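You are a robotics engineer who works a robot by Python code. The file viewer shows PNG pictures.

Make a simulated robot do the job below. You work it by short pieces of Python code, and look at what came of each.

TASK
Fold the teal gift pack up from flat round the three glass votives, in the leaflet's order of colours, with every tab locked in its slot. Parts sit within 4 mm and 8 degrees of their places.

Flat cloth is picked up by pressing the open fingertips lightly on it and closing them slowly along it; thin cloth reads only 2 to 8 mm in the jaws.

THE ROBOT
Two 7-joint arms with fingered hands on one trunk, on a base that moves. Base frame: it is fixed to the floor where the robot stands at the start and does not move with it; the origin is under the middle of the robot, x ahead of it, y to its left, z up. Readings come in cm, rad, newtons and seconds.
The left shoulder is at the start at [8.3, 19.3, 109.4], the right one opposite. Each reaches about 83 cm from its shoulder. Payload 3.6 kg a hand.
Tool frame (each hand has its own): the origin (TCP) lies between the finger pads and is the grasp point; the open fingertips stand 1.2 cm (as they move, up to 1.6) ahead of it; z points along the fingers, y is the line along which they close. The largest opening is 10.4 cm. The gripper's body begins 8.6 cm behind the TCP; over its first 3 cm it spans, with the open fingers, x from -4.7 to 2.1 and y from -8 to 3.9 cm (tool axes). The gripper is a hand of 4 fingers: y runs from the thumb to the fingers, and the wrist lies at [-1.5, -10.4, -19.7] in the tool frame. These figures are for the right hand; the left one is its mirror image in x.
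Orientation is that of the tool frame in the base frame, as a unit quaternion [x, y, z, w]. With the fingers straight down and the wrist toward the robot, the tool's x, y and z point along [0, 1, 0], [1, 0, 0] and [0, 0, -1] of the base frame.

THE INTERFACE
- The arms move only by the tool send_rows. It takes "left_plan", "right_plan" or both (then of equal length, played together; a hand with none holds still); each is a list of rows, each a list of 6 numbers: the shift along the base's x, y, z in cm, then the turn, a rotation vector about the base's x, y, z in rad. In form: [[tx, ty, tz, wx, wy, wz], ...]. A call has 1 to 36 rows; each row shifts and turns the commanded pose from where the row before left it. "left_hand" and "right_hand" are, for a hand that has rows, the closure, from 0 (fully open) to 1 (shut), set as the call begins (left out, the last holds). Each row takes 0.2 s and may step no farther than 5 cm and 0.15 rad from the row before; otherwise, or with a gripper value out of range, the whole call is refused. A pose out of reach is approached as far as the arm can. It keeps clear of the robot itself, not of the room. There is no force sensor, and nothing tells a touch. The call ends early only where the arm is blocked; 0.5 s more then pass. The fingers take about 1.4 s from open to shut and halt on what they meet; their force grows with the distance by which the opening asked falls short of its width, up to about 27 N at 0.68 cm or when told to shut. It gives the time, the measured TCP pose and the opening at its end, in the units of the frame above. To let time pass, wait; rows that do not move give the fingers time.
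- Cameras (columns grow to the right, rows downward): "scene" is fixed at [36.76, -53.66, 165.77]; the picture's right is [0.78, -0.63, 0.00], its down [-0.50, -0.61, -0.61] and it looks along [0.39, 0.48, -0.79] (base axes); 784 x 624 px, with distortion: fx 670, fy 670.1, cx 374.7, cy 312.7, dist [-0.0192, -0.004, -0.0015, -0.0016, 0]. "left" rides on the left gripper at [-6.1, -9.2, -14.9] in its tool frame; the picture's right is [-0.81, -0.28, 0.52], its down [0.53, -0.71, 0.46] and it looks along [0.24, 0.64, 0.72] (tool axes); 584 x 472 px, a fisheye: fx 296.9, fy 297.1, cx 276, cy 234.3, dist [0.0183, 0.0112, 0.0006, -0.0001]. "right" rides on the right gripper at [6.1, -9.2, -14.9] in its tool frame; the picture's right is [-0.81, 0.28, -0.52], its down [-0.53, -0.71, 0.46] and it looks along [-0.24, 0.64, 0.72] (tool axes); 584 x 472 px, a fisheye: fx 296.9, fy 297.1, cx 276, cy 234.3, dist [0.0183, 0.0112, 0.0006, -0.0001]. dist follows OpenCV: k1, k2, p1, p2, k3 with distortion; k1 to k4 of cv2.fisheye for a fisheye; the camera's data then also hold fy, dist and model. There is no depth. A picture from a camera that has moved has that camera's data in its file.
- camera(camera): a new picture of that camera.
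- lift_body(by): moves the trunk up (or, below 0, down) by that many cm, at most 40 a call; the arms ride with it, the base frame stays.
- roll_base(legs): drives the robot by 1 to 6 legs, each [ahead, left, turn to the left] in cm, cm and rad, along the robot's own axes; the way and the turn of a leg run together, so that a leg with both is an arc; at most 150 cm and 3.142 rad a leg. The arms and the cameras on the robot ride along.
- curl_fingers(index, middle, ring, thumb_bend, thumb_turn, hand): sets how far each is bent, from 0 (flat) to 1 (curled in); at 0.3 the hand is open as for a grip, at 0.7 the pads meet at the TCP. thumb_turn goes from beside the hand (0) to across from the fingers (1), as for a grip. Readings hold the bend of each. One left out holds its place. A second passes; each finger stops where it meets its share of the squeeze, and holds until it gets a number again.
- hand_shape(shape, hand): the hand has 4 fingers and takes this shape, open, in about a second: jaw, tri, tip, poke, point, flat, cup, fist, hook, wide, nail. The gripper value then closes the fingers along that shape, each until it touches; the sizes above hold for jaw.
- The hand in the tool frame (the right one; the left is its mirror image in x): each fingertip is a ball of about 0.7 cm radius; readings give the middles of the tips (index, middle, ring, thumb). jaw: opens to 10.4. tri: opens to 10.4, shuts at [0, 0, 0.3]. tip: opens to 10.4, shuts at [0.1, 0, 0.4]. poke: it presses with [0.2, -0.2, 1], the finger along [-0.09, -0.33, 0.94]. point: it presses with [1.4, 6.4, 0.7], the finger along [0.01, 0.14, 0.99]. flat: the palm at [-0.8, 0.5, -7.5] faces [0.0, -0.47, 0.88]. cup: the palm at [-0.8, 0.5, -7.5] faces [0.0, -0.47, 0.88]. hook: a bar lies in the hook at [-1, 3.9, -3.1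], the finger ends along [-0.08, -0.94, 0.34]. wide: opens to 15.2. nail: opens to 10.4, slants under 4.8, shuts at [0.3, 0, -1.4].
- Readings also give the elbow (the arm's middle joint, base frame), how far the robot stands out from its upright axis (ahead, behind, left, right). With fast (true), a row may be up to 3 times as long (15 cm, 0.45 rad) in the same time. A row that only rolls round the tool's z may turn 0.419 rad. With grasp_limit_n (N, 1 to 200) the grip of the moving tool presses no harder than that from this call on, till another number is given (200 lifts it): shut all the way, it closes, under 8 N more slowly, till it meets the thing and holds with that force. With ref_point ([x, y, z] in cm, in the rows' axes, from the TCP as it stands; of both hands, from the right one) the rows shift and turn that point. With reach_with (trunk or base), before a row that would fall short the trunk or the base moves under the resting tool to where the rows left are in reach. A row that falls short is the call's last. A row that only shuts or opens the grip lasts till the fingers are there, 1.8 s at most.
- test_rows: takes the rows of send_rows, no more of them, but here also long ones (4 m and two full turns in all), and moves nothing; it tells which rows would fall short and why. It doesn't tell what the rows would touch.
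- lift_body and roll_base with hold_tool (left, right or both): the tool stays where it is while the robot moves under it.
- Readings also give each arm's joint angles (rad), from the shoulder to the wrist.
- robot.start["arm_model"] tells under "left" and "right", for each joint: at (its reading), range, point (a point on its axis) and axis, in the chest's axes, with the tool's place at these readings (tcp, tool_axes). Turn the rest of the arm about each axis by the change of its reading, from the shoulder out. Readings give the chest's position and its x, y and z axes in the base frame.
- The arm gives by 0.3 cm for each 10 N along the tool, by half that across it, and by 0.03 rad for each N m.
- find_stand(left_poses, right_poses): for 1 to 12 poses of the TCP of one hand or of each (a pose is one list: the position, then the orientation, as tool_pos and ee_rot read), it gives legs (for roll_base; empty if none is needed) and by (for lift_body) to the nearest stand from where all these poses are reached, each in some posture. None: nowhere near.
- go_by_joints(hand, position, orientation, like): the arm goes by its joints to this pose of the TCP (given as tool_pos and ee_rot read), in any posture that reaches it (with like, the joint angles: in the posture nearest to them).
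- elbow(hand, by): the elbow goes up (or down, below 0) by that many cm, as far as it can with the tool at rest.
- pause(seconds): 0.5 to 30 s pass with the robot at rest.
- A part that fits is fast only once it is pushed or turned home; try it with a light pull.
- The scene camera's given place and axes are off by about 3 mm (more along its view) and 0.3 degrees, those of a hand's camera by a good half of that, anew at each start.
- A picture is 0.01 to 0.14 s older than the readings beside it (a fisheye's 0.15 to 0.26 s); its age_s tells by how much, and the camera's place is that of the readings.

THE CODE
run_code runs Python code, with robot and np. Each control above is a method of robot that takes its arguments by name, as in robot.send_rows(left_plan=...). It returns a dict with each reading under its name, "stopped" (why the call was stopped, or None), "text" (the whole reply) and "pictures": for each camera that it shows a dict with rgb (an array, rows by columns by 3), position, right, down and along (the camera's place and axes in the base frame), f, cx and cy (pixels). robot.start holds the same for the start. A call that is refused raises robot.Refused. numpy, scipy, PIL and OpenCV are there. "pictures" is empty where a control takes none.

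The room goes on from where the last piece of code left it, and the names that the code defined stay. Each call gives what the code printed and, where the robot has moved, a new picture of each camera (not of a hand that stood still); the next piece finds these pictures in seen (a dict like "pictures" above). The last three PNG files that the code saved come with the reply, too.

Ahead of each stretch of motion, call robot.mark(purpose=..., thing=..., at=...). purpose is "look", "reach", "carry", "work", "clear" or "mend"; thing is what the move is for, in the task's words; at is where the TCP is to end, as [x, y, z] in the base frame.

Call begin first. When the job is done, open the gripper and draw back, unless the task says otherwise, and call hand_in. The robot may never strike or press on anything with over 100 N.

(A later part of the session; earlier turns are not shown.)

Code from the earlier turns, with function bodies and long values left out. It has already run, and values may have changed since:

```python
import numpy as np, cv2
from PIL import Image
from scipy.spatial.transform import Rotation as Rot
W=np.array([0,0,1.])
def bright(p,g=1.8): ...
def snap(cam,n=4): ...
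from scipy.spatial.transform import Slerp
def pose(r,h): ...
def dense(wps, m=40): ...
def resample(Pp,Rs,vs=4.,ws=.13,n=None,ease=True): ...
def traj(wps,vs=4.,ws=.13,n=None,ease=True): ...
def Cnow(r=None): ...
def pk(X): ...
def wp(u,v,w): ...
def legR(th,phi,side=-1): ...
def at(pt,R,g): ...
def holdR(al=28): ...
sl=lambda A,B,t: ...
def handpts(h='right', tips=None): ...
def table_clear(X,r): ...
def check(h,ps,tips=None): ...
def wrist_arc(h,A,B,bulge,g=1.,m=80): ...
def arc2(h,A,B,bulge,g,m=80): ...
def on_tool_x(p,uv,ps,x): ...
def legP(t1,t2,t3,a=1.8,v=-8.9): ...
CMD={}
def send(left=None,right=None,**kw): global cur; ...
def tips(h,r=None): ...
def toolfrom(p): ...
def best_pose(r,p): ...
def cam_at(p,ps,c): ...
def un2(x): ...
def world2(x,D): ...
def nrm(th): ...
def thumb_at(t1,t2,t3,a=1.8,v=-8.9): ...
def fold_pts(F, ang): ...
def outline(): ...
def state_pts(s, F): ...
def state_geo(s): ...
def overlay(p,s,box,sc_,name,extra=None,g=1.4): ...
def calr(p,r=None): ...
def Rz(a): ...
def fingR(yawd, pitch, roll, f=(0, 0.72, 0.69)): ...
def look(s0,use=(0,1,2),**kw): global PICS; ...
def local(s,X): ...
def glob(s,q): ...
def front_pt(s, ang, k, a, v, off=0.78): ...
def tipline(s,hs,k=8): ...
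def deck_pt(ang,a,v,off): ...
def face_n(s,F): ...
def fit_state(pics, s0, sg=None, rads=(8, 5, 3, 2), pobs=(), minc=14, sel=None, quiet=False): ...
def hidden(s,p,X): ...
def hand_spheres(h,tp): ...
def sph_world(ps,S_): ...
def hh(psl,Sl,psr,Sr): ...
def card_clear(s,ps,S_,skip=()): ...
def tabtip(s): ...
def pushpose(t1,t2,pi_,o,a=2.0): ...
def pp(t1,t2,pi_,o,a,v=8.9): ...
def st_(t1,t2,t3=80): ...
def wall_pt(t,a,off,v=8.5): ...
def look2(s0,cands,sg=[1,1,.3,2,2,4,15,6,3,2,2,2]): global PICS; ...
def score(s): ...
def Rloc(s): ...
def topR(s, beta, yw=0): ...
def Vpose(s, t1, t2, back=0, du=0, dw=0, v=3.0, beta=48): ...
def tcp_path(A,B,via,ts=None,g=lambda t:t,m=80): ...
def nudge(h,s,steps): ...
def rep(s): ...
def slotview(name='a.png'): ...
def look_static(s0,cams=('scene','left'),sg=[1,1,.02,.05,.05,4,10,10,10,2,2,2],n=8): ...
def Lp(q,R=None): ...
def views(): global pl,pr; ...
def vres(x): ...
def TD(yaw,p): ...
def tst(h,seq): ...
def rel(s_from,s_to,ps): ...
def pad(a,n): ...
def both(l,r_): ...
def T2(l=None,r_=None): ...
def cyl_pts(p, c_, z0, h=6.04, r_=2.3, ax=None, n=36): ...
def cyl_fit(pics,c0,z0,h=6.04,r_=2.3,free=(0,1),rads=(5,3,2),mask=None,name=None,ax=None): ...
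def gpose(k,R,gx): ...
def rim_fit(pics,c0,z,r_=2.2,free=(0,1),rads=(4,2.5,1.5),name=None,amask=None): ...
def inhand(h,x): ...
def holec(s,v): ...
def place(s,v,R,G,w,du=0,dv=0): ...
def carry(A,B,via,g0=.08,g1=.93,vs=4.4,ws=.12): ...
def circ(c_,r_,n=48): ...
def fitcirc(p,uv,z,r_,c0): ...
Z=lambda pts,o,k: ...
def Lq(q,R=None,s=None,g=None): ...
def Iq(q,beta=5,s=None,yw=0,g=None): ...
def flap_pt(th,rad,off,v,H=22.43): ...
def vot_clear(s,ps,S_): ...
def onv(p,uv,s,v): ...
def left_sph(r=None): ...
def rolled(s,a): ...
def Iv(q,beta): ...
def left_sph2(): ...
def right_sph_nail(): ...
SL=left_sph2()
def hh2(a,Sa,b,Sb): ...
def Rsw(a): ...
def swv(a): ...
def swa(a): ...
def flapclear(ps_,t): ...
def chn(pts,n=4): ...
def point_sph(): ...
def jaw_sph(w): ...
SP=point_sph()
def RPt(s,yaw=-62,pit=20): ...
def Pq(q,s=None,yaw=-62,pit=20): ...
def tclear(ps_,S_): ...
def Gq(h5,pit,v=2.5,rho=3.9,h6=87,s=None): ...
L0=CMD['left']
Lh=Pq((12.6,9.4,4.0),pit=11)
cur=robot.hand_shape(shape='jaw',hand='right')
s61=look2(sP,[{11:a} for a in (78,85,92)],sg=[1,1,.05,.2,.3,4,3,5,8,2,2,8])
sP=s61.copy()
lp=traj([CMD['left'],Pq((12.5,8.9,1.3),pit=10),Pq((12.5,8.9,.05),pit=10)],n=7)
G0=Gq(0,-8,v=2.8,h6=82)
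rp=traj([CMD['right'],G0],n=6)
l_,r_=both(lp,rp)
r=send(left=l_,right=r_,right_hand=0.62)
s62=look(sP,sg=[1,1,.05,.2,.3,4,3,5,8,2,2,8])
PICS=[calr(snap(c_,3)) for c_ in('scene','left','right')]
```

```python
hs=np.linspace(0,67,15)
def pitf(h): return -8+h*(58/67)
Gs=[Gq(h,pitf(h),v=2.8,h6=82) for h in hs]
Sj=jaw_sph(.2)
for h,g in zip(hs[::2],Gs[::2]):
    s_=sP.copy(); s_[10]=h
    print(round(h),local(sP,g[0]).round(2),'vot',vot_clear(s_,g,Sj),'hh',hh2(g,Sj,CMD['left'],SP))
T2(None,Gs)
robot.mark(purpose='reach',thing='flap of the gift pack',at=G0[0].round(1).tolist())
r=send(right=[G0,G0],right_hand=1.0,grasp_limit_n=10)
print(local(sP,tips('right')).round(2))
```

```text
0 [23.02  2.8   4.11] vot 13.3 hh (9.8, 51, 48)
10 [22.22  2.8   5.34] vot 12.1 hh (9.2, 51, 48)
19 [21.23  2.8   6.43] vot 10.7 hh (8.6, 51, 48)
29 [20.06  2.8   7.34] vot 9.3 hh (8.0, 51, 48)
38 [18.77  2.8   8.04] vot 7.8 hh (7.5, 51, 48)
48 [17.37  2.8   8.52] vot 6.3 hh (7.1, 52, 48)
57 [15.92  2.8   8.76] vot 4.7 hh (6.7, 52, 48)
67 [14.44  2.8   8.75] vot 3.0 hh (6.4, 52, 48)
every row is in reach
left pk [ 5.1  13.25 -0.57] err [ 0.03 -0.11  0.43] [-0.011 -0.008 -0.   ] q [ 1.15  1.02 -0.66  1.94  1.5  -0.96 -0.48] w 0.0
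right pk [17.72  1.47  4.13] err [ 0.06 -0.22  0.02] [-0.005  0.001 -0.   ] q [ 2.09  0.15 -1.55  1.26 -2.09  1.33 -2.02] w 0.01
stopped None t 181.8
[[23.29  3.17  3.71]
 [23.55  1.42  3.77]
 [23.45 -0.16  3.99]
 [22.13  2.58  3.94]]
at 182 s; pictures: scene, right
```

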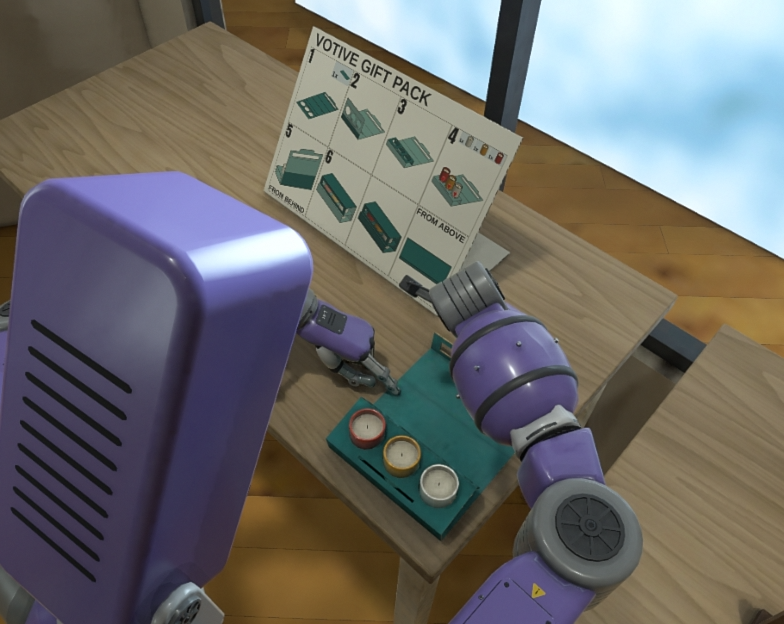

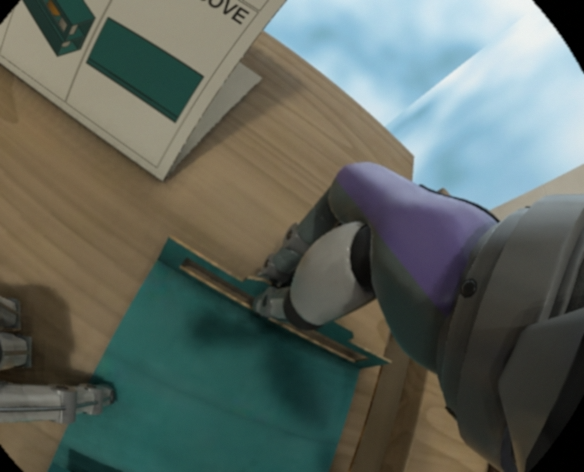

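```python
robot.mark(purpose='work',thing='lid of the gift pack',at=Gs[-1][0].round(1).tolist())
r=send(right=Gs[:8])
s_=sP.copy(); s_[10]=hs[7]; s_[11]=84
s63=look(s_,sg=[.5,.5,.2,1,1,2,3,5,5,3,8,6])
print(local(sP,tips('right')).round(2))
Image.fromarray(bright(PICS[1],1.3)['rgb']).resize((876,708),Image.BICUBIC).save('b.png')
```

```text
left pk [ 5.13 13.35 -0.45] err [ 0.06 -0.    0.55] [-0.013 -0.009 -0.   ] q [ 1.15  1.02 -0.66  1.94  1.5  -0.96 -0.48] w 0.0
right pk [14.15  1.48  7.77] err [ 0.09 -0.08  0.06] [ 0.004 -0.006  0.001] q [ 2.11  0.3  -1.69  1.86 -2.66  1.47 -1.49] w 0.01
stopped None t 183.8
[55, 115, 72] med 0.29 pos [-5.23 -1.91 -0.01] rot [ 0.2 -0.2  2.2] H [86.  77.1 83.6  1.3 31.5 87.1]
[[19.9   3.31  7.52]
 [20.03  1.65  7.46]
 [19.83 -0.1   7.83]
 [18.78  2.72  7.14]]
at 184 s; pictures: scene, right, b.png
```

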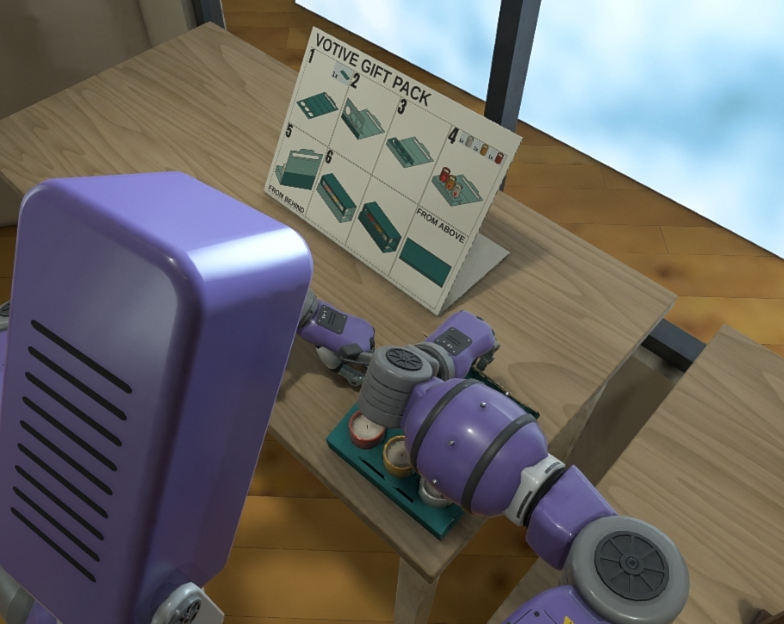

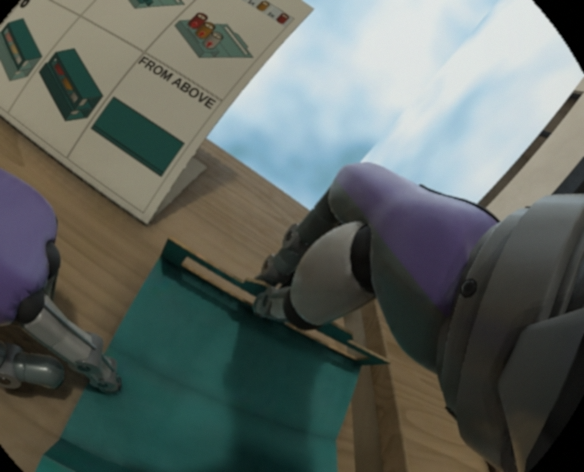

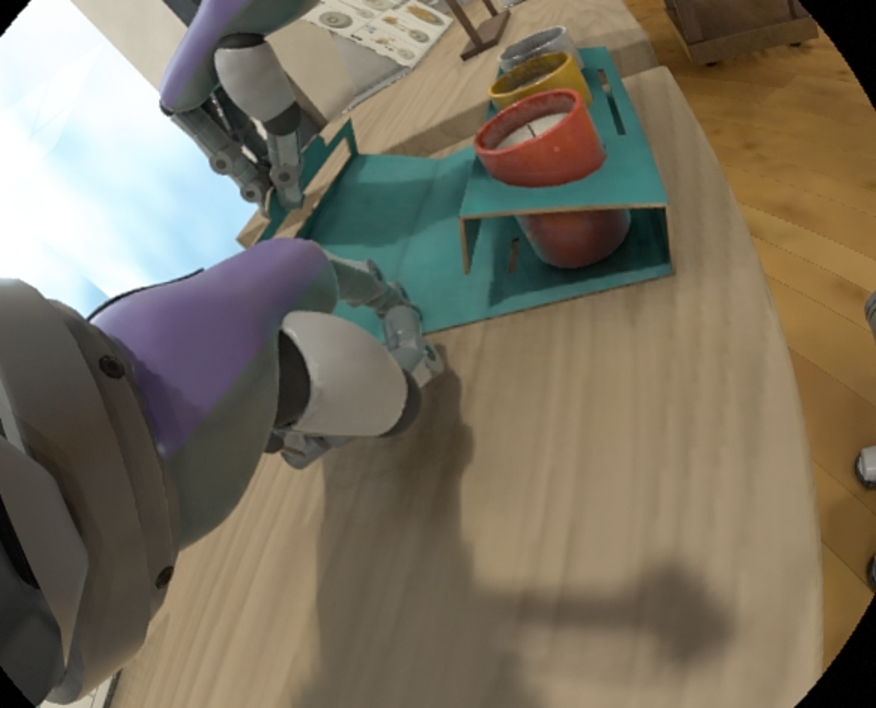

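```python
r=send(right=Gs[7:])
s_=s63.copy(); s_[10]=66; s_[11]=80
s64=look(s_,sg=[.5,.5,.2,1,1,2,3,5,5,3,8,8])
print(local(sP,tips('right')).round(2))
Image.fromarray(bright(PICS[1],1.3)['rgb']).resize((876,708),Image.BICUBIC).save('b.png')
```

```text
left pk [ 5.13 13.31 -0.5 ] err [ 0.05 -0.04  0.5 ] [-0.012 -0.006  0.004] q [ 1.15  1.02 -0.68  1.93  1.5  -0.94 -0.49] w 9.6
right pk [9.42 1.19 8.82] err [ 0.34 -0.19  0.07] [ 0.003 -0.01   0.004] q [ 2.45 -0.05 -2.37  2.08 -2.88  1.82 -0.66] w 0.01
stopped None t 185.7
[42, 78, 45] med 0.23 pos [-5.24 -1.94  0.08] rot [-0.1  0.   2.1] H [85.4 77.4 84.6  0.4 64.5 87.5]
[[15.23  3.36  8.72]
 [15.33  1.6   8.97]
 [14.96 -0.14  9.12]
 [14.44  2.6   7.91]]
at 186 s; pictures: scene, right, left, b.png
```

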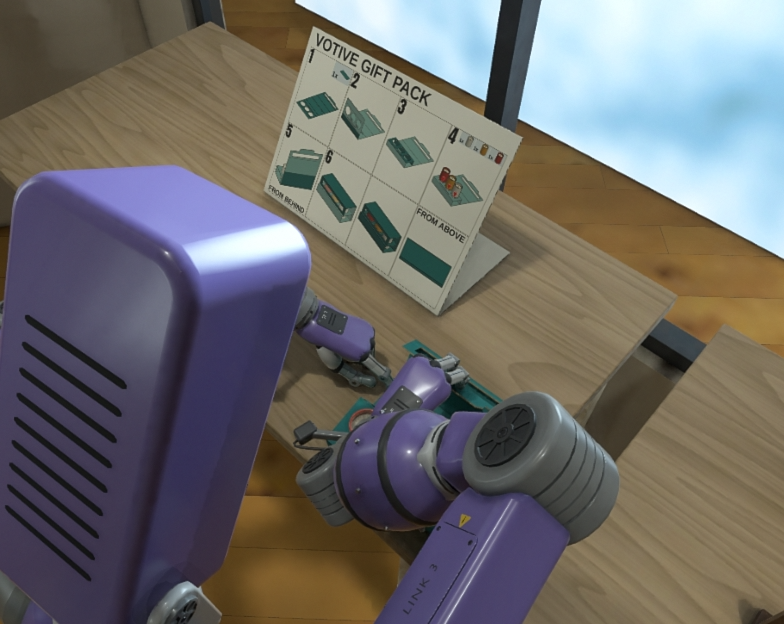

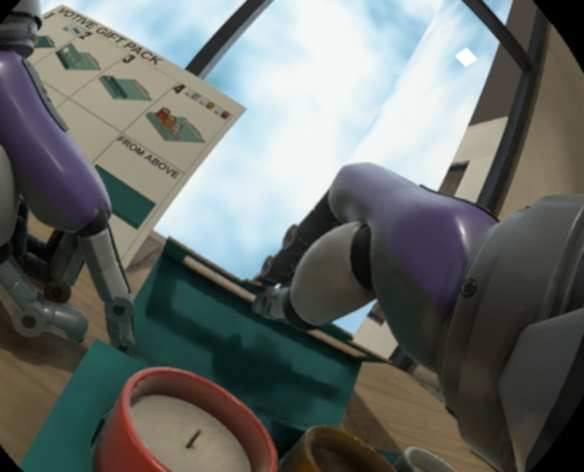

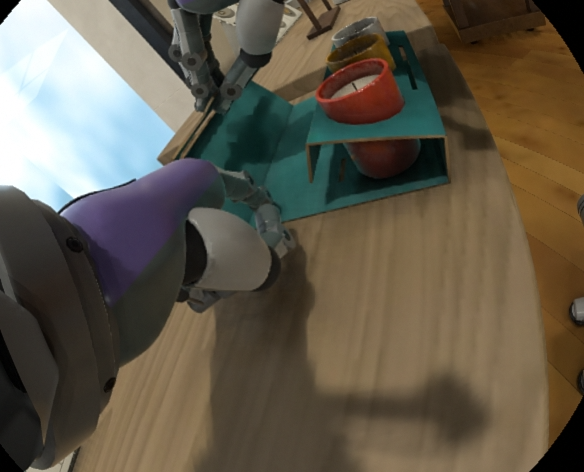

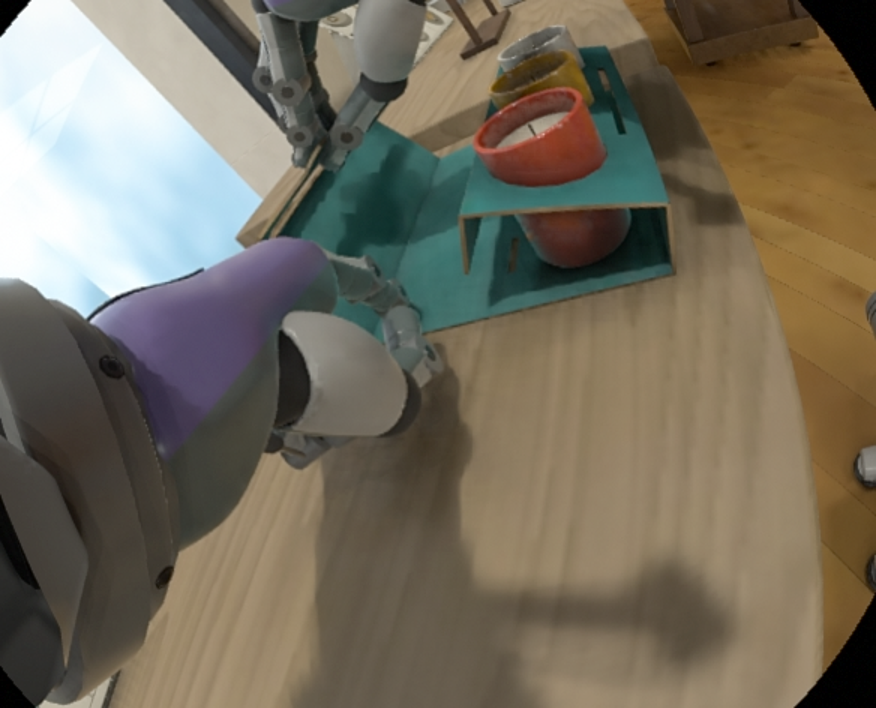

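```python
sP=np.array([-5.24,-1.93,0,0,0,2.1,86,77,83,0,30,85.])
gi=np.array([.6,5.9,.3])   # open index tip
def Fq(q,beta,s=None,yw=0): 
    s=sP if s is None else s; return at(glob(s,q),topR(s,beta,yw),gi)
A=CMD['right']; yv=A[1][:,1]
A1=(A[0]+1.6*yv+.4*W,A[1])
B1=Fq((20.0,5.0,13.5),-15); B2=Fq((24.3,7.0,8.0),22)
path=traj([A,A1,B1,B2],vs=2.6,ws=.125)
print(len(path))
for i,p_ in enumerate(path):
    w_=min(10.4,i*1.5); S_=jaw_sph(w_); out=[]
    for h5 in (25,35,45):
        s_=sP.copy(); s_[10]=h5; out.append(card_clear(s_,p_,S_))
    print(i,local(sP,p_[0]).round(1),'vot',vot_clear(sP,p_,jaw_sph(min(10.4,i*1.5+1.5))),out,'hh',hh2(p_,S_,CMD['left'],SP))
T2(None,path)
# push
def Lpush(h5,rho,v,beta,off=.8):
    a=np.radians(h5); return Fq((15.24+rho*np.cos(a)+off*np.sin(a),v,-.1+rho*np.sin(a)-off*np.cos(a)),beta)
So=jaw_sph(10.4)
def contact_h5(p_):
    for h5 in np.arange(20,125,.5):
        s_=sP.copy(); s_[10]=h5
        X,rr=sph_world(p_,So); q=local(sP,X); a=np.radians(h5)
        # lid must lie ahead of all finger spheres that are within its radius
        e=np.array([np.cos(a),np.sin(a)]); n=np.array([np.sin(a),-np.cos(a)]); Y=q[:,[0,2]]-[15.24,-.1]
        t=Y@e; d=Y@n; m=(np.abs(q[:,1])<10)&(np.hypot(*Y.T)<7.29+rr)
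        dist=np.hypot(np.maximum(t-7.29,0),d)-rr-.1
        if np.all((dist[m]>0)&(d[m]>0)): return h5
for h5 in (15,25,35,50,65,80,95,105):
    p_=Lpush(h5,6.0,7.0,22); s_=sP.copy(); s_[10]=h5
    print(h5,contact_h5(p_),local(sP,p_[0]).round(1),'hh',hh2(p_,So,CMD['left'],SP),'vot',vot_clear(sP,p_,So),'left-card',card_clear(s_,CMD['left'],SP))
```

```text
14
0 [14.4  2.8  8.8] vot 2.9 [(3.0, 48), (2.7, 32), (1.1, 32)] hh (6.5, 52, 48)
1 [15.2  2.8 10. ] vot 4.0 [(3.9, 32), (2.4, 32), (1.2, 32)] hh (6.9, 52, 48)
2 [15.4  3.  11. ] vot 5.2 [(4.5, 32), (3.3, 32), (2.2, 56)] hh (7.1, 55, 48)
3 [15.1  3.3 11.5] vot 5.3 [(5.0, 32), (3.9, 32), (3.2, 56)] hh (7.0, 56, 48)
4 [14.8  3.6 11.9] vot 5.1 [(5.3, 32), (4.3, 32), (4.0, 32)] hh (6.9, 56, 48)
5 [14.4  3.9 12.1] vot 4.6 [(5.2, 56), (4.4, 32), (4.2, 32)] hh (7.0, 56, 48)
6 [14.2  4.2 12.3] vot 4.1 [(4.9, 56), (4.3, 32), (4.3, 32)] hh (7.3, 56, 48)
7 [14.3  4.6 12.2] vot 4.6 [(4.5, 32), (4.1, 32), (4.4, 32)] hh (7.6, 56, 47)
8 [14.7  4.9 12.1] vot 5.2 [(3.8, 32), (3.5, 32), (4.1, 32)] hh (7.6, 56, 47)
9 [15.4  5.3 11.9] vot 5.8 [(3.1, 32), (3.2, 32), (4.0, 32)] hh (7.6, 56, 47)
10 [16.4  5.6 11.6] vot 6.6 [(2.6, 32), (3.2, 32), (4.0, 32)] hh (7.4, 56, 47)
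11 [17.5  6.  11.1] vot 7.6 [(2.7, 32), (3.5, 32), (4.1, 32)] hh (7.3, 56, 47)
12 [18.5  6.3 10.7] vot 8.4 [(3.1, 32), (3.8, 32), (4.1, 32)] hh (7.3, 56, 47)
13 [18.9  6.4 10.5] vot 8.8 [(3.3, 32), (3.9, 32), (4.1, 32)] hh (7.3, 56, 47)
every row is in reach
15 None [15.9  6.4  3.2] hh (2.4, 56, 48) vot 3.3 left-card (-0.6, 56)
25 32.5 [15.7  6.4  4.2] hh (2.9, 56, 48) vot 3.0 left-card (-0.6, 56)
35 40.0 [15.3  6.4  5.2] hh (3.6, 56, 48) vot 2.8 left-card (-0.6, 56)
50 51.5 [14.4  6.4  6.5] hh (4.8, 56, 47) vot 2.7 left-card (-0.6, 56)
65 65.0 [13.1  6.4  7.5] hh (5.5, 20, 50) vot 2.8 left-card (-0.6, 56)
80 80.5 [11.7  6.4  8.2] hh (4.4, 20, 48) vot 3.3 left-card (-0.6, 56)
95 95.5 [10.2  6.4  8.4] hh (3.3, 20, 48) vot 3.5 left-card (-0.6, 56)
105 105.5 [9.1 6.4 8.4] hh (2.6, 20, 48) vot 3.5 left-card (-0.6, 56)
at 186 s; pictures: scene
```

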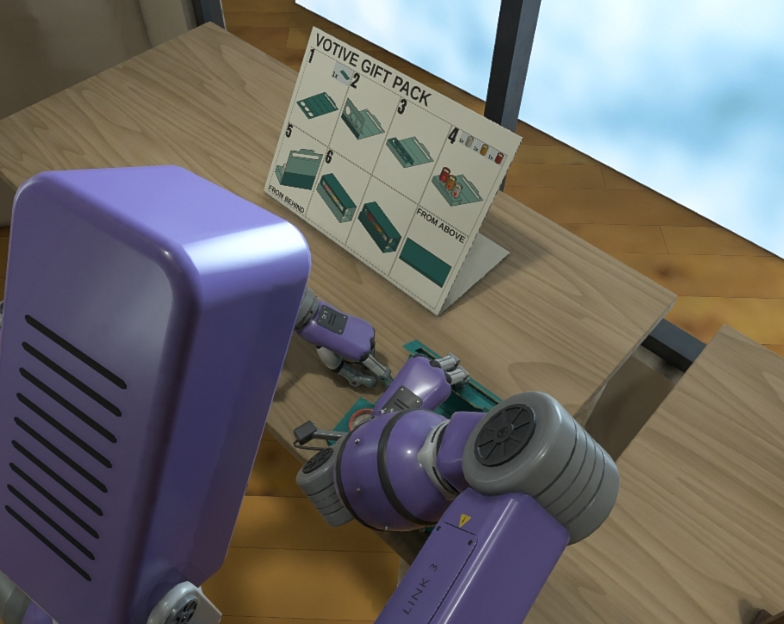

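```python
B2=Fq((24.3,6.6,8.0),22)
path=traj([A,A1,B1,B2],vs=2.6,ws=.125)
path=[path[0],(A[0]+.4*yv,A[1])]+path[1:]
robot.mark(purpose='reach',thing='outside of the lid',at=B2[0].round(1).tolist())
r=send(right=path,right_hand=0.0)
s65=look2(sP,[{10:20},{10:28},{10:36},{10:44}],sg=[.5,.5,.2,1,1,2,3,5,5,3,8,8])
Image.fromarray(bright(PICS[1],1.3)['rgb']).resize((876,708),Image.BICUBIC).save('b.png')
```

```text
left pk [ 5.15 13.38 -0.41] err [0.07 0.03 0.59] [-0.012 -0.011  0.002] q [ 1.15  1.03 -0.67  1.93  1.5  -0.94 -0.49] w 0.0
right pk [13.84  4.59 10.69] err [ 0.37 -0.17  0.2 ] [-0.006 -0.    -0.003] q [ 2.35  0.   -1.76  1.05 -1.52  1.37 -2.13] w 10.36
stopped None t 189.6
score 359 pos [-5.16 -1.93 -0.01] rot [-0.1  0.3  1.8] H [83.5 79.  80.5  1.3 33.7 81.8]
at 190 s; pictures: scene, right, left, b.png
```

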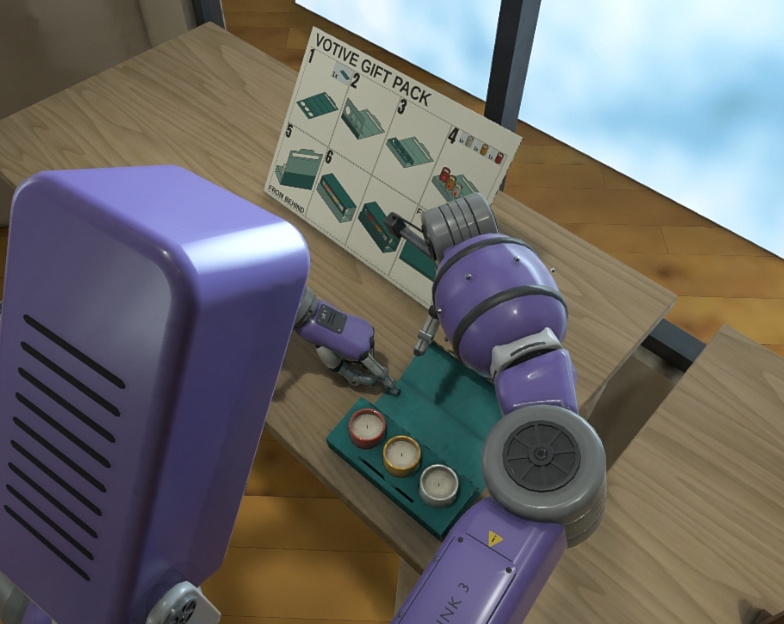

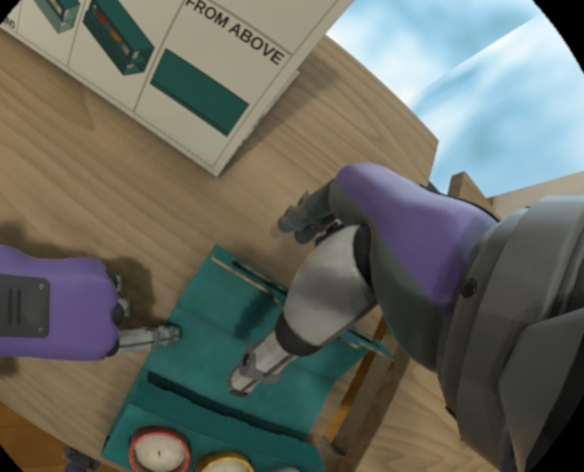

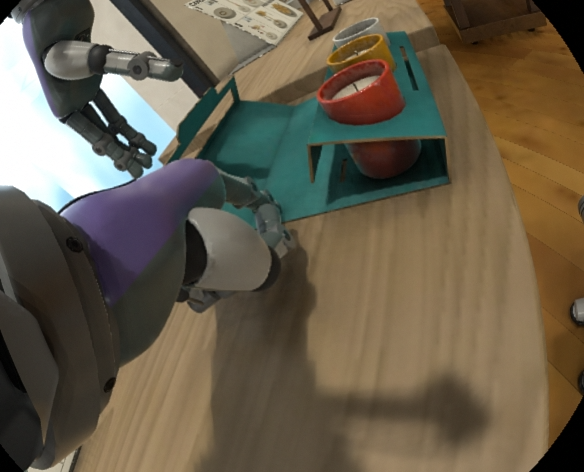

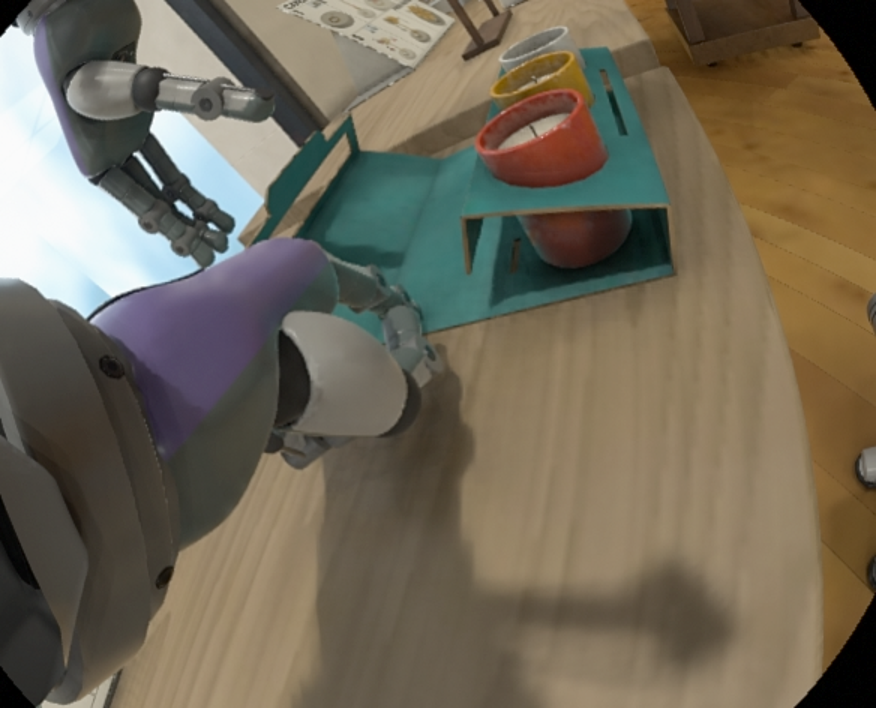

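```python
C1=Fq((23.3,6.6,3.6),22)
arc=[Lpush(h,5.9,6.6,22) for h in (32,40,50,60,70,80,90,98)]
path=traj([CMD['right'],C1]+arc,vs=1.6,ws=.12)
s_=sP.copy(); s_[10]=33.7; s_[11]=82
print(len(path),[card_clear(s_,p_,So)[0] for p_ in path[:8]],min(vot_clear(sP,p_,So) for p_ in path),min(hh2(p_,So,CMD['left'],SP)[0] for p_ in path))
T2(None,path)
robot.mark(purpose='work',thing='lid of the gift pack',at=arc[-1][0].round(1).tolist())
r=send(right=path)
s_=sP.copy(); s_[11]=82
s66=look2(s_,[{10:85},{10:92},{10:99}],sg=[.5,.5,.2,1,1,2,3,5,5,3,8,5])
print(local(s66,tips('right')).round(2))
Image.fromarray(bright(PICS[1],1.3)['rgb']).resize((876,708),Image.BICUBIC).save('b.png')
```

```text
12 [3.7, 3.3, 2.5, 1.6, 0.9, -0.1, -0.8, -0.9] 2.6 3.3
every row is in reach
left pk [ 5.14 13.33 -0.46] err [ 0.07 -0.02  0.54] [-0.013 -0.009  0.002] q [ 1.15  1.02 -0.68  1.92  1.5  -0.94 -0.49] w 0.0
right pk [4.72 4.27 8.37] err [ 0.34 -0.16  0.03] [-0.007 -0.002 -0.003] q [ 2.4   0.14 -1.8   1.57 -1.58  1.34 -1.75] w 10.19
stopped None t 192.3
score 334 pos [-5.19 -1.92 -0.02] rot [-0.   0.4  1.9] H [83.6 78.9 82.8  1.7 92.6 81.4]
[[15.37  6.39  6.02]
 [15.54  4.74  5.96]
 [15.63  3.06  6.31]
 [ 4.44  5.83 10.43]]
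at 192 s; pictures: scene, right, b.png
```

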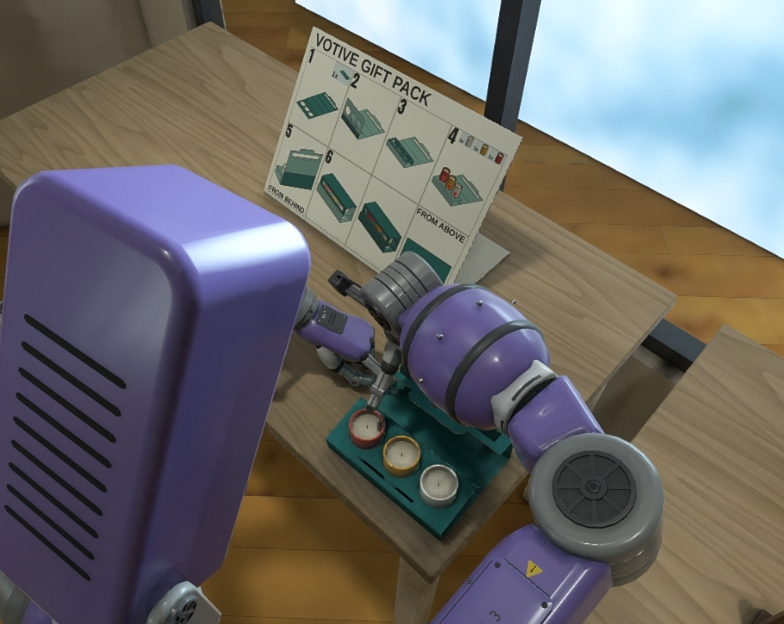

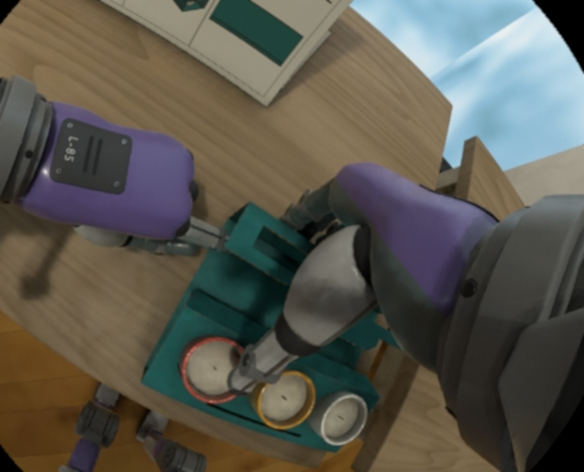

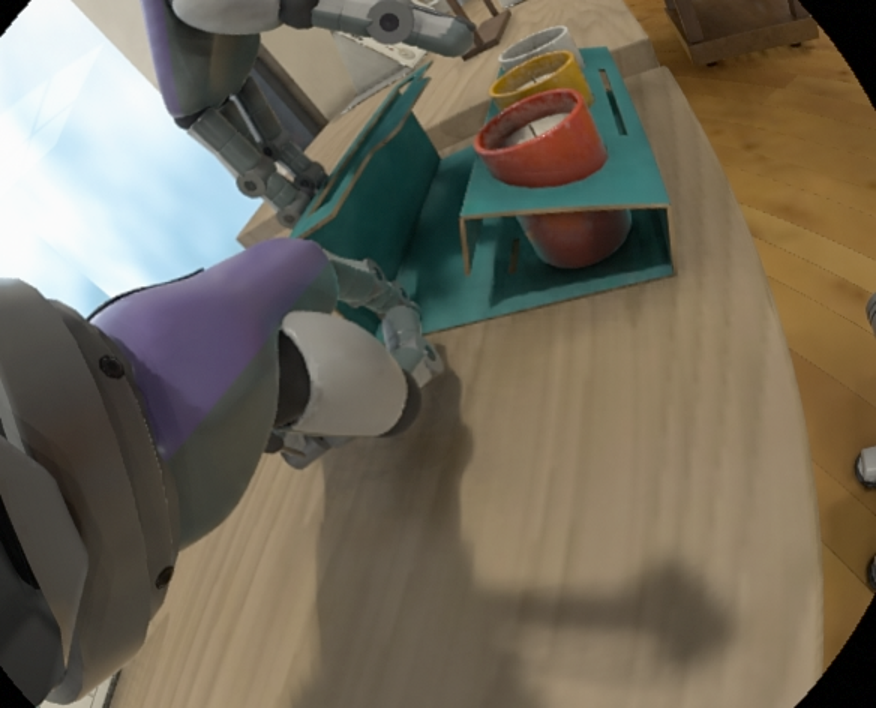

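```python
for s0_ in (s66,sP):
    print('deck rear',local(s0_,state_pts(s0_,np.array([[-10.48,0.]]))).round(2))
Lm=pose(cur,'left')
for h5 in (95,105,108,111,114):
    s_=sP.copy(); s_[10]=h5; s_[11]=82
    X,rr=sph_world(Lm,SP); q=local(sP,X); a=np.radians(h5); n=np.array([np.sin(a),-np.cos(a)]); e=np.array([np.cos(a),np.sin(a)]); Y=q[:,[0,2]]-[15.24,-.1]
    d=np.sqrt((Y@n)**2+np.maximum(np.maximum(Y@e-7.19,-(Y@e)),0)**2+np.maximum(q[:,1]-9.81,0)**2)-rr-.1
    print(h5,'tip',local(sP,state_pts(s_,np.array([[27.5,0.],[26.15,0]])))[:,[0,2]].round(2).tolist(),'left finger-lid',d.min().round(2),q[d.argmin()].round(1),'hh',hh2(Lpush(h5+3,5.9,6.6,22),So,Lm,SP))
overlay(PICS[1],s66,(150,20,470,260),3,'b.png')
```

```text
deck rear [[6.58 0.   5.37]]
deck rear [[6.73 0.   5.33]]
95 tip [[9.55, 7.43], [10.9, 7.36]] left finger-lid 1.68 [12.4  9.1  2.4] hh (3.1, 20, 48)
105 tip [[8.35, 6.33], [9.69, 6.49]] left finger-lid 0.82 [12.1 10.   4.5] hh (2.5, 20, 48)
108 tip [[8.03, 5.96], [9.35, 6.19]] left finger-lid 0.54 [12.1 10.   4.5] hh (2.3, 20, 48)
111 tip [[7.72, 5.57], [9.04, 5.88]] left finger-lid 0.26 [12.1 10.   4.5] hh (2.2, 20, 48)
114 tip [[7.44, 5.17], [8.74, 5.54]] left finger-lid -0.03 [12.1 10.   4.5] hh (2.1, 20, 48)
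at 192 s; pictures: b.png
```

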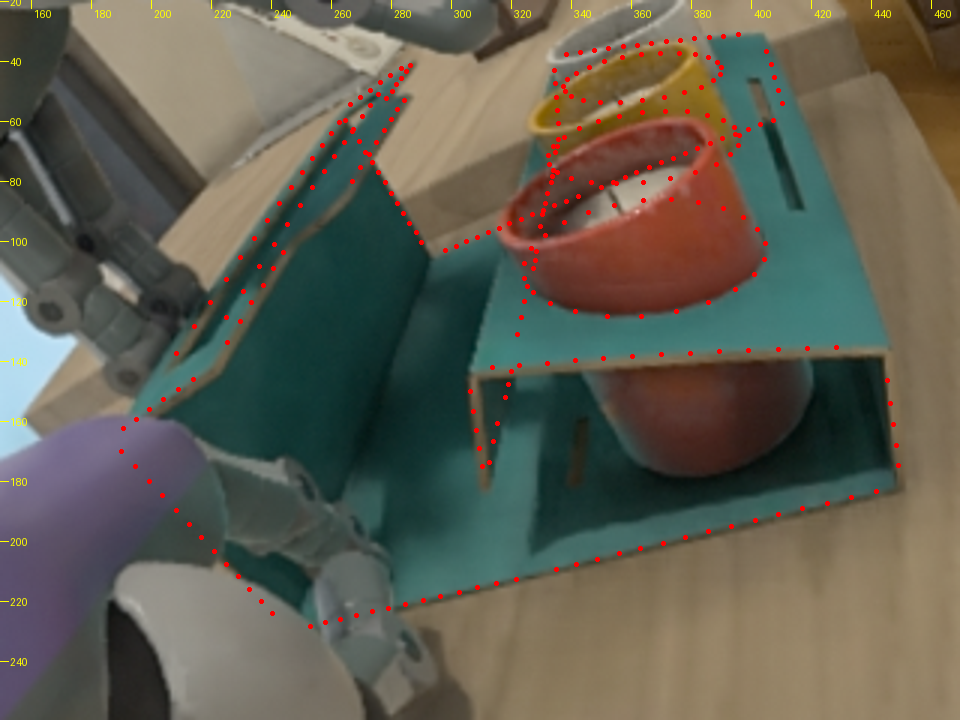

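```python
s_=sP.copy(); s_[10]=110; s_[11]=82
X,rr=sph_world(Lm,SP); q=local(sP,X); m=q[:,2]>2.5
Q=local(sP,state_pts(s_,np.array([[u,9.81] for u in np.linspace(22.43,26.15,10)])))
print('flap-left',(np.linalg.norm(q[m][:,None]-Q[None],axis=2)-rr[m][:,None]).min().round(2))
arc=[CMD['right']]+[Lpush(h,5.9,6.6,22) for h in (103,108,112)]
r=send(right=arc)
s_=sP.copy(); s_[11]=82
s67=look2(s_,[{10:103},{10:108},{10:113}],sg=[.3,.3,.1,1,1,1,3,5,5,2,8,5])
print(local(s67,tips('right')).round(2))
overlay(PICS[1],s67,(150,20,470,260),3,'b.png')
```

```text
flap-left 0.76
left pk [ 5.15 13.36 -0.45] err [0.08 0.   0.55] [-0.012 -0.011  0.002] q [ 1.15  1.03 -0.68  1.92  1.5  -0.94 -0.49] w 0.0
right pk [3.26 4.14 8.08] err [ 0.31 -0.23 -0.08] [-0.007 -0.002 -0.003] q [ 2.4   0.16 -1.8   1.63 -1.59  1.34 -1.7 ] w 10.15
stopped None t 193.2
score 278 pos [-5.45 -1.93 -0.02] rot [-0.   0.2  1.9] H [ 88.2  74.5  90.2   0.9 106.3  75.3]
[[14.17  6.32  5.69]
 [14.21  4.69  5.54]
 [14.43  3.    5.97]
 [ 3.26  5.75 10.13]]
at 193 s; pictures: scene, right, b.png
```

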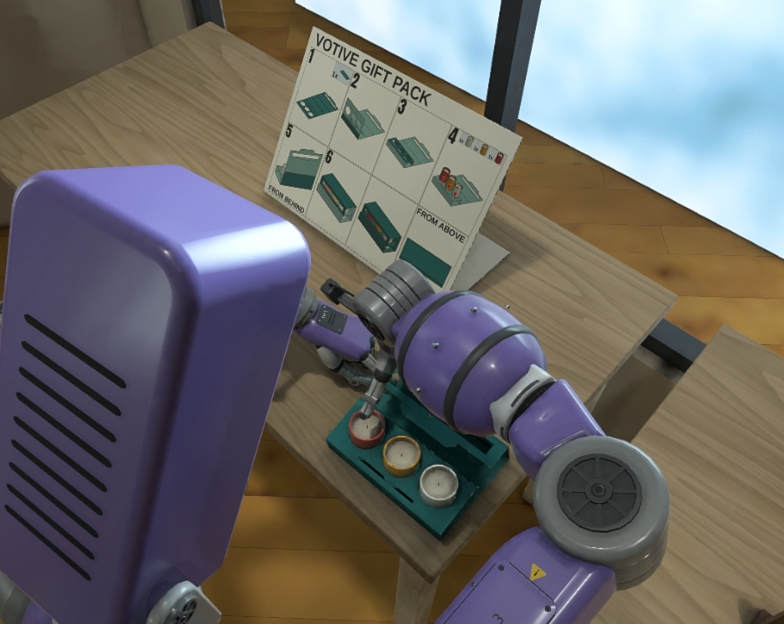

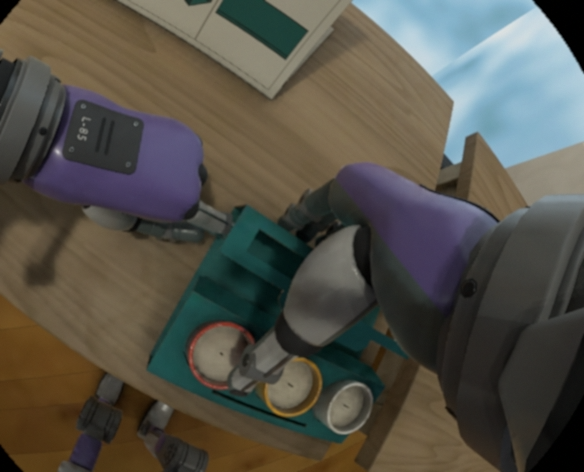

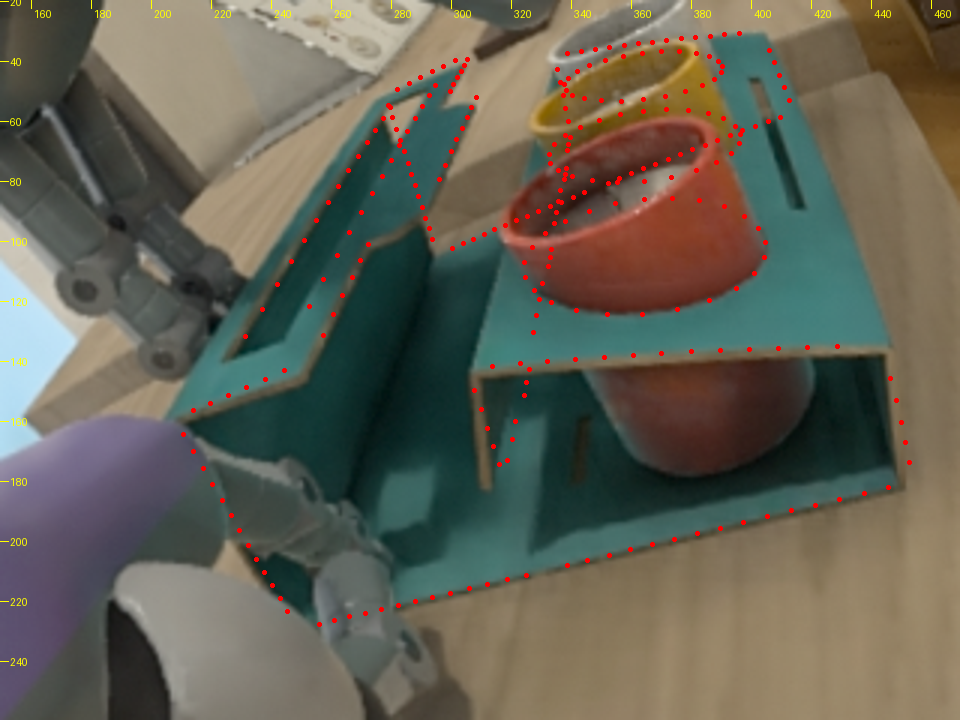

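```python
def Cq(q,beta=0,s=None,yw=0): s=sP if s is None else s; return (glob(s,q),topR(s,beta,yw))
sR=sP.copy(); sR[10]=72; sR[11]=82
for pit in (10,20):
  for yaw in (-62,-75):
    Lh=Pq((6.3,9.05,3.9),yaw=yaw,pit=pit); Lh0=Pq((5.95,9.05,6.0),yaw=yaw,pit=pit)
    print(pit,yaw,'vot',vot_clear(sP,Lh,SP),vot_clear(sP,Lh0,SP),'card',card_clear(sR,Lh0,SP),'hh',hh2(Cq((3.7,0,2.1)),So,Lh,SP),hh2(Cq((3.7,0,10)),So,Lh0,SP),'tab',tclear(Lh,SP))
for w_ in (10.4,8.5,7.3):
    print(w_,[ (vot_clear(sP,Cq((3.6,0,z)),jaw_sph(w_)),card_clear(sR,Cq((3.6,0,z)),jaw_sph(w_))) for z in (10,6,4,2.1)])
```

```text
10 -62 vot 0.8 0.5 card (0.2, 56) hh (6.5, 7, 52) (8.2, 20, 52) tab [15.093 12.333 14.118  9.923  8.471  8.471  7.589  7.589 16.761  9.866  8.477  7.087  5.698  5.698  5.646  5.595  5.543  5.543  6.265  6.987  7.709
  9.866  8.477  7.087  5.698  5.698  5.646  5.595  5.543  5.543  6.265  6.987  7.709 10.625  8.975  7.324  5.673  5.673  5.144  4.615  4.087  4.087
  4.211  4.335  4.459  9.868  8.905  7.941  6.977  6.977  6.295  5.612  4.929  4.929  4.417  3.905  3.392]
10 -75 vot 0.7 0.5 card (0.2, 56) hh (6.5, 7, 52) (8.2, 20, 52) tab [15.093 12.333 13.775  9.923  8.471  8.471  7.589  7.589 16.63   9.866  8.477  7.087  5.698  5.698  5.646  5.595  5.543  5.543  6.265  6.987  7.709
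  9.866  8.477  7.087  5.698  5.698  5.646  5.595  5.543  5.543  6.265  6.987  7.709 10.625  8.975  7.324  5.673  5.673  5.144  4.615  4.087  4.087
  4.211  4.335  4.459  9.868  8.905  7.941  6.977  6.977  6.295  5.612  4.929  4.929  4.417  3.905  3.392]
20 -62 vot 0.8 0.5 card (0.2, 56) hh (6.8, 7, 52) (8.4, 20, 55) tab [11.413  9.407 11.201  7.798  7.177  7.177  6.649  6.649 13.331  8.859  7.538  6.217  4.896  4.896  4.696  4.495  4.295  4.295  4.968  5.642  6.316
  8.859  7.538  6.217  4.896  4.896  4.696  4.495  4.295  4.295  4.968  5.642  6.316  8.629  7.048  5.468  3.887  3.887  3.548  3.21   2.872  2.872
  3.125  3.378  3.631  8.911  8.18   7.448  6.717  6.717  6.097  5.477  4.857  4.857  4.375  3.894  3.413]
20 -75 vot 0.7 0.5 card (0.2, 56) hh (6.8, 7, 54) (8.4, 20, 55) tab [11.413  9.407 10.529  7.798  7.177  7.177  6.649  6.649 12.971  8.859  7.538  6.217  4.896  4.896  4.696  4.495  4.295  4.295  4.968  5.642  6.316
  8.859  7.538  6.217  4.896  4.896  4.696  4.495  4.295  4.295  4.968  5.642  6.316  8.629  7.048  5.468  3.887  3.887  3.548  3.21   2.872  2.872
  3.125  3.378  3.631  8.911  8.18   7.448  6.717  6.717  6.097  5.477  4.857  4.857  4.375  3.894  3.413]
10.4 [(4.2, (2.6, 31)), (2.6, (1.9, 32)), (2.2, (1.1, 32)), (0.3, (0.8, 44))]
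8.5 [(3.6, (3.5, 31)), (1.7, (1.0, 32)), (1.7, (0.2, 32)), (0.3, (-0.0, 43))]
7.3 [(3.3, (3.7, 32)), (1.1, (0.5, 32)), (1.1, (-0.3, 32)), (0.3, (-0.6, 43))]
at 193 s; pictures: none, as the robot has not moved
```

```python
print(np.round(handpts('right'),1).tolist())
back=[CMD['right']]+[Lpush(h,5.9,6.6,22) for h in (100,85,70)]
R1=Fq((20.2,6.0,7.5),20); R2=Fq((18.0,4.0,12.0),12); R3=Cq((4.0,0,11.0))
pr=traj(back+[R1,R2,R3],vs=2.6,ws=.12)
L0=CMD['left']; L1=Pq((12.2,10.0,2.0),pit=10); L2=Pq((9.0,11.5,5.5),pit=12); L3=Pq((6.0,9.15,7.0),pit=15)
pl=traj([L0,L1,L2,L3],vs=2.2,ws=.1)
n=len(pr)-1; pl=[L0]*(n+1-len(pl))+pl
print(len(pr),len(pl))
for a,b in zip(pl,pr):
    o=[]
    for h5 in (66,78):
        s_=sR.copy(); s_[10]=h5; o.append(card_clear(s_,b,So)[0])
    print(local(sP,b[0]).round(1),'R card',o,'vot',vot_clear(sP,b,So),'| L',card_clear(sR,a,SP),vot_clear(sP,a,SP),'hh',hh2(b,So,a,SP)[0])
T2(pl,pr)
```

```text
[[-1.5, -10.4, -19.7, 5.5], [-1.5, -7.1, -15.3, 4.5], [6.1, -9.2, -14.9, 2.3], [-1.3, -3.5, -11.0, 3.3], [-2.7, 0.5, -7.5, 2.0], [0.4, 0.5, -7.5, 2.0], [-2.9, 2.2, -6.0, 1.7], [0.6, 2.2, -6.0, 1.7]]
12 12
[8.4 6.  8.2] R card [-0.6, -0.6] vot 3.3 | L (-0.6, 56) 5.7 hh 2.5
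[9.8 6.  8.3] R card [-0.5, -0.8] vot 3.4 | L (-0.6, 56) 5.7 hh 3.3
[12.   6.   7.9] R card [-0.8, 0.1] vot 3.0 | L (-0.6, 56) 5.7 hh 4.8
[14.   5.7  8.4] R card [0.5, 2.0] vot 4.0 | L (-0.6, 56) 5.7 hh 6.6
[14.6  5.2 10.5] R card [1.8, 2.8] vot 5.8 | L (-0.6, 56) 5.7 hh 7.9
[13.7  4.4 12.4] R card [3.2, 3.5] vot 7.1 | L (0.4, 56) 6.0 hh 9.1
[12.1  3.3 13.5] R card [3.7, 4.3] vot 7.7 | L (2.2, 56) 5.8 hh 9.7
[10.1  2.2 13.4] R card [2.9, 3.9] vot 7.1 | L (2.5, 56) 5.2 hh 10.1
[ 8.   1.3 13. ] R card [2.1, 3.1] vot 6.4 | L (1.9, 56) 4.4 hh 10.6
[ 6.   0.6 12.2] R card [2.3, 2.1] vot 5.5 | L (0.9, 56) 2.7 hh 9.9
[ 4.6  0.2 11.4] R card [3.0, 1.9] vot 5.1 | L (0.9, 56) 1.5 hh 9.0
[ 4.  0. 11.] R card [3.4, 2.0] vot 5.0 | L (1.1, 56) 1.0 hh 8.5
every row is in reach
at 193 s; pictures: scene
```

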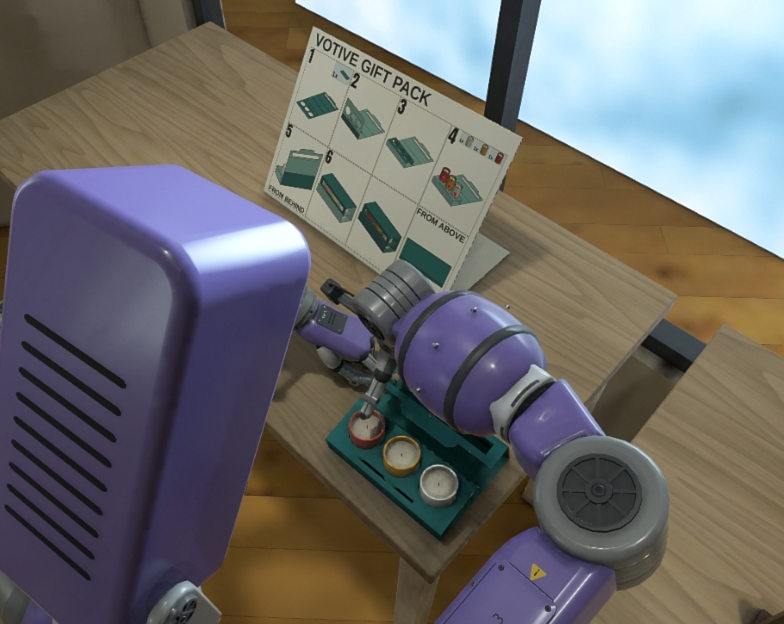

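```python
robot.mark(purpose='mend',thing='inner wall tabs of the gift pack',at=R3[0].round(1).tolist())
r=send(left=pl,right=pr)
s_=sP.copy(); s_[11]=82
s68=look2(s_,[{10:62},{10:70},{10:78}],sg=[.5,.5,.1,1,1,2,4,5,6,3,8,5])
overlay(PICS[1],s68,(60,0,480,330),2.3,'b.png')
```

```text
left pk [-1.49 13.46  5.62] err [-0.12  0.17  0.2 ] [ 0.004 -0.002  0.001] q [ 1.    1.31 -0.53  2.24  1.63 -0.78 -0.38] w 0.0
right pk [-1.13 -1.91 10.97] err [ 0.11 -0.13 -0.03] [ 0.002 -0.001 -0.001] q [ 2.57  0.36 -1.86  2.24 -1.97  1.4  -1.23] w 10.15
stopped None t 195.9
score 191 pos [-5.27 -1.75  0.06] rot [ 0.2 -0.5  2. ] H [  84.6   78.1 -121.    -1.2   68.7   80.5]
at 196 s; pictures: scene, right, left, b.png
```

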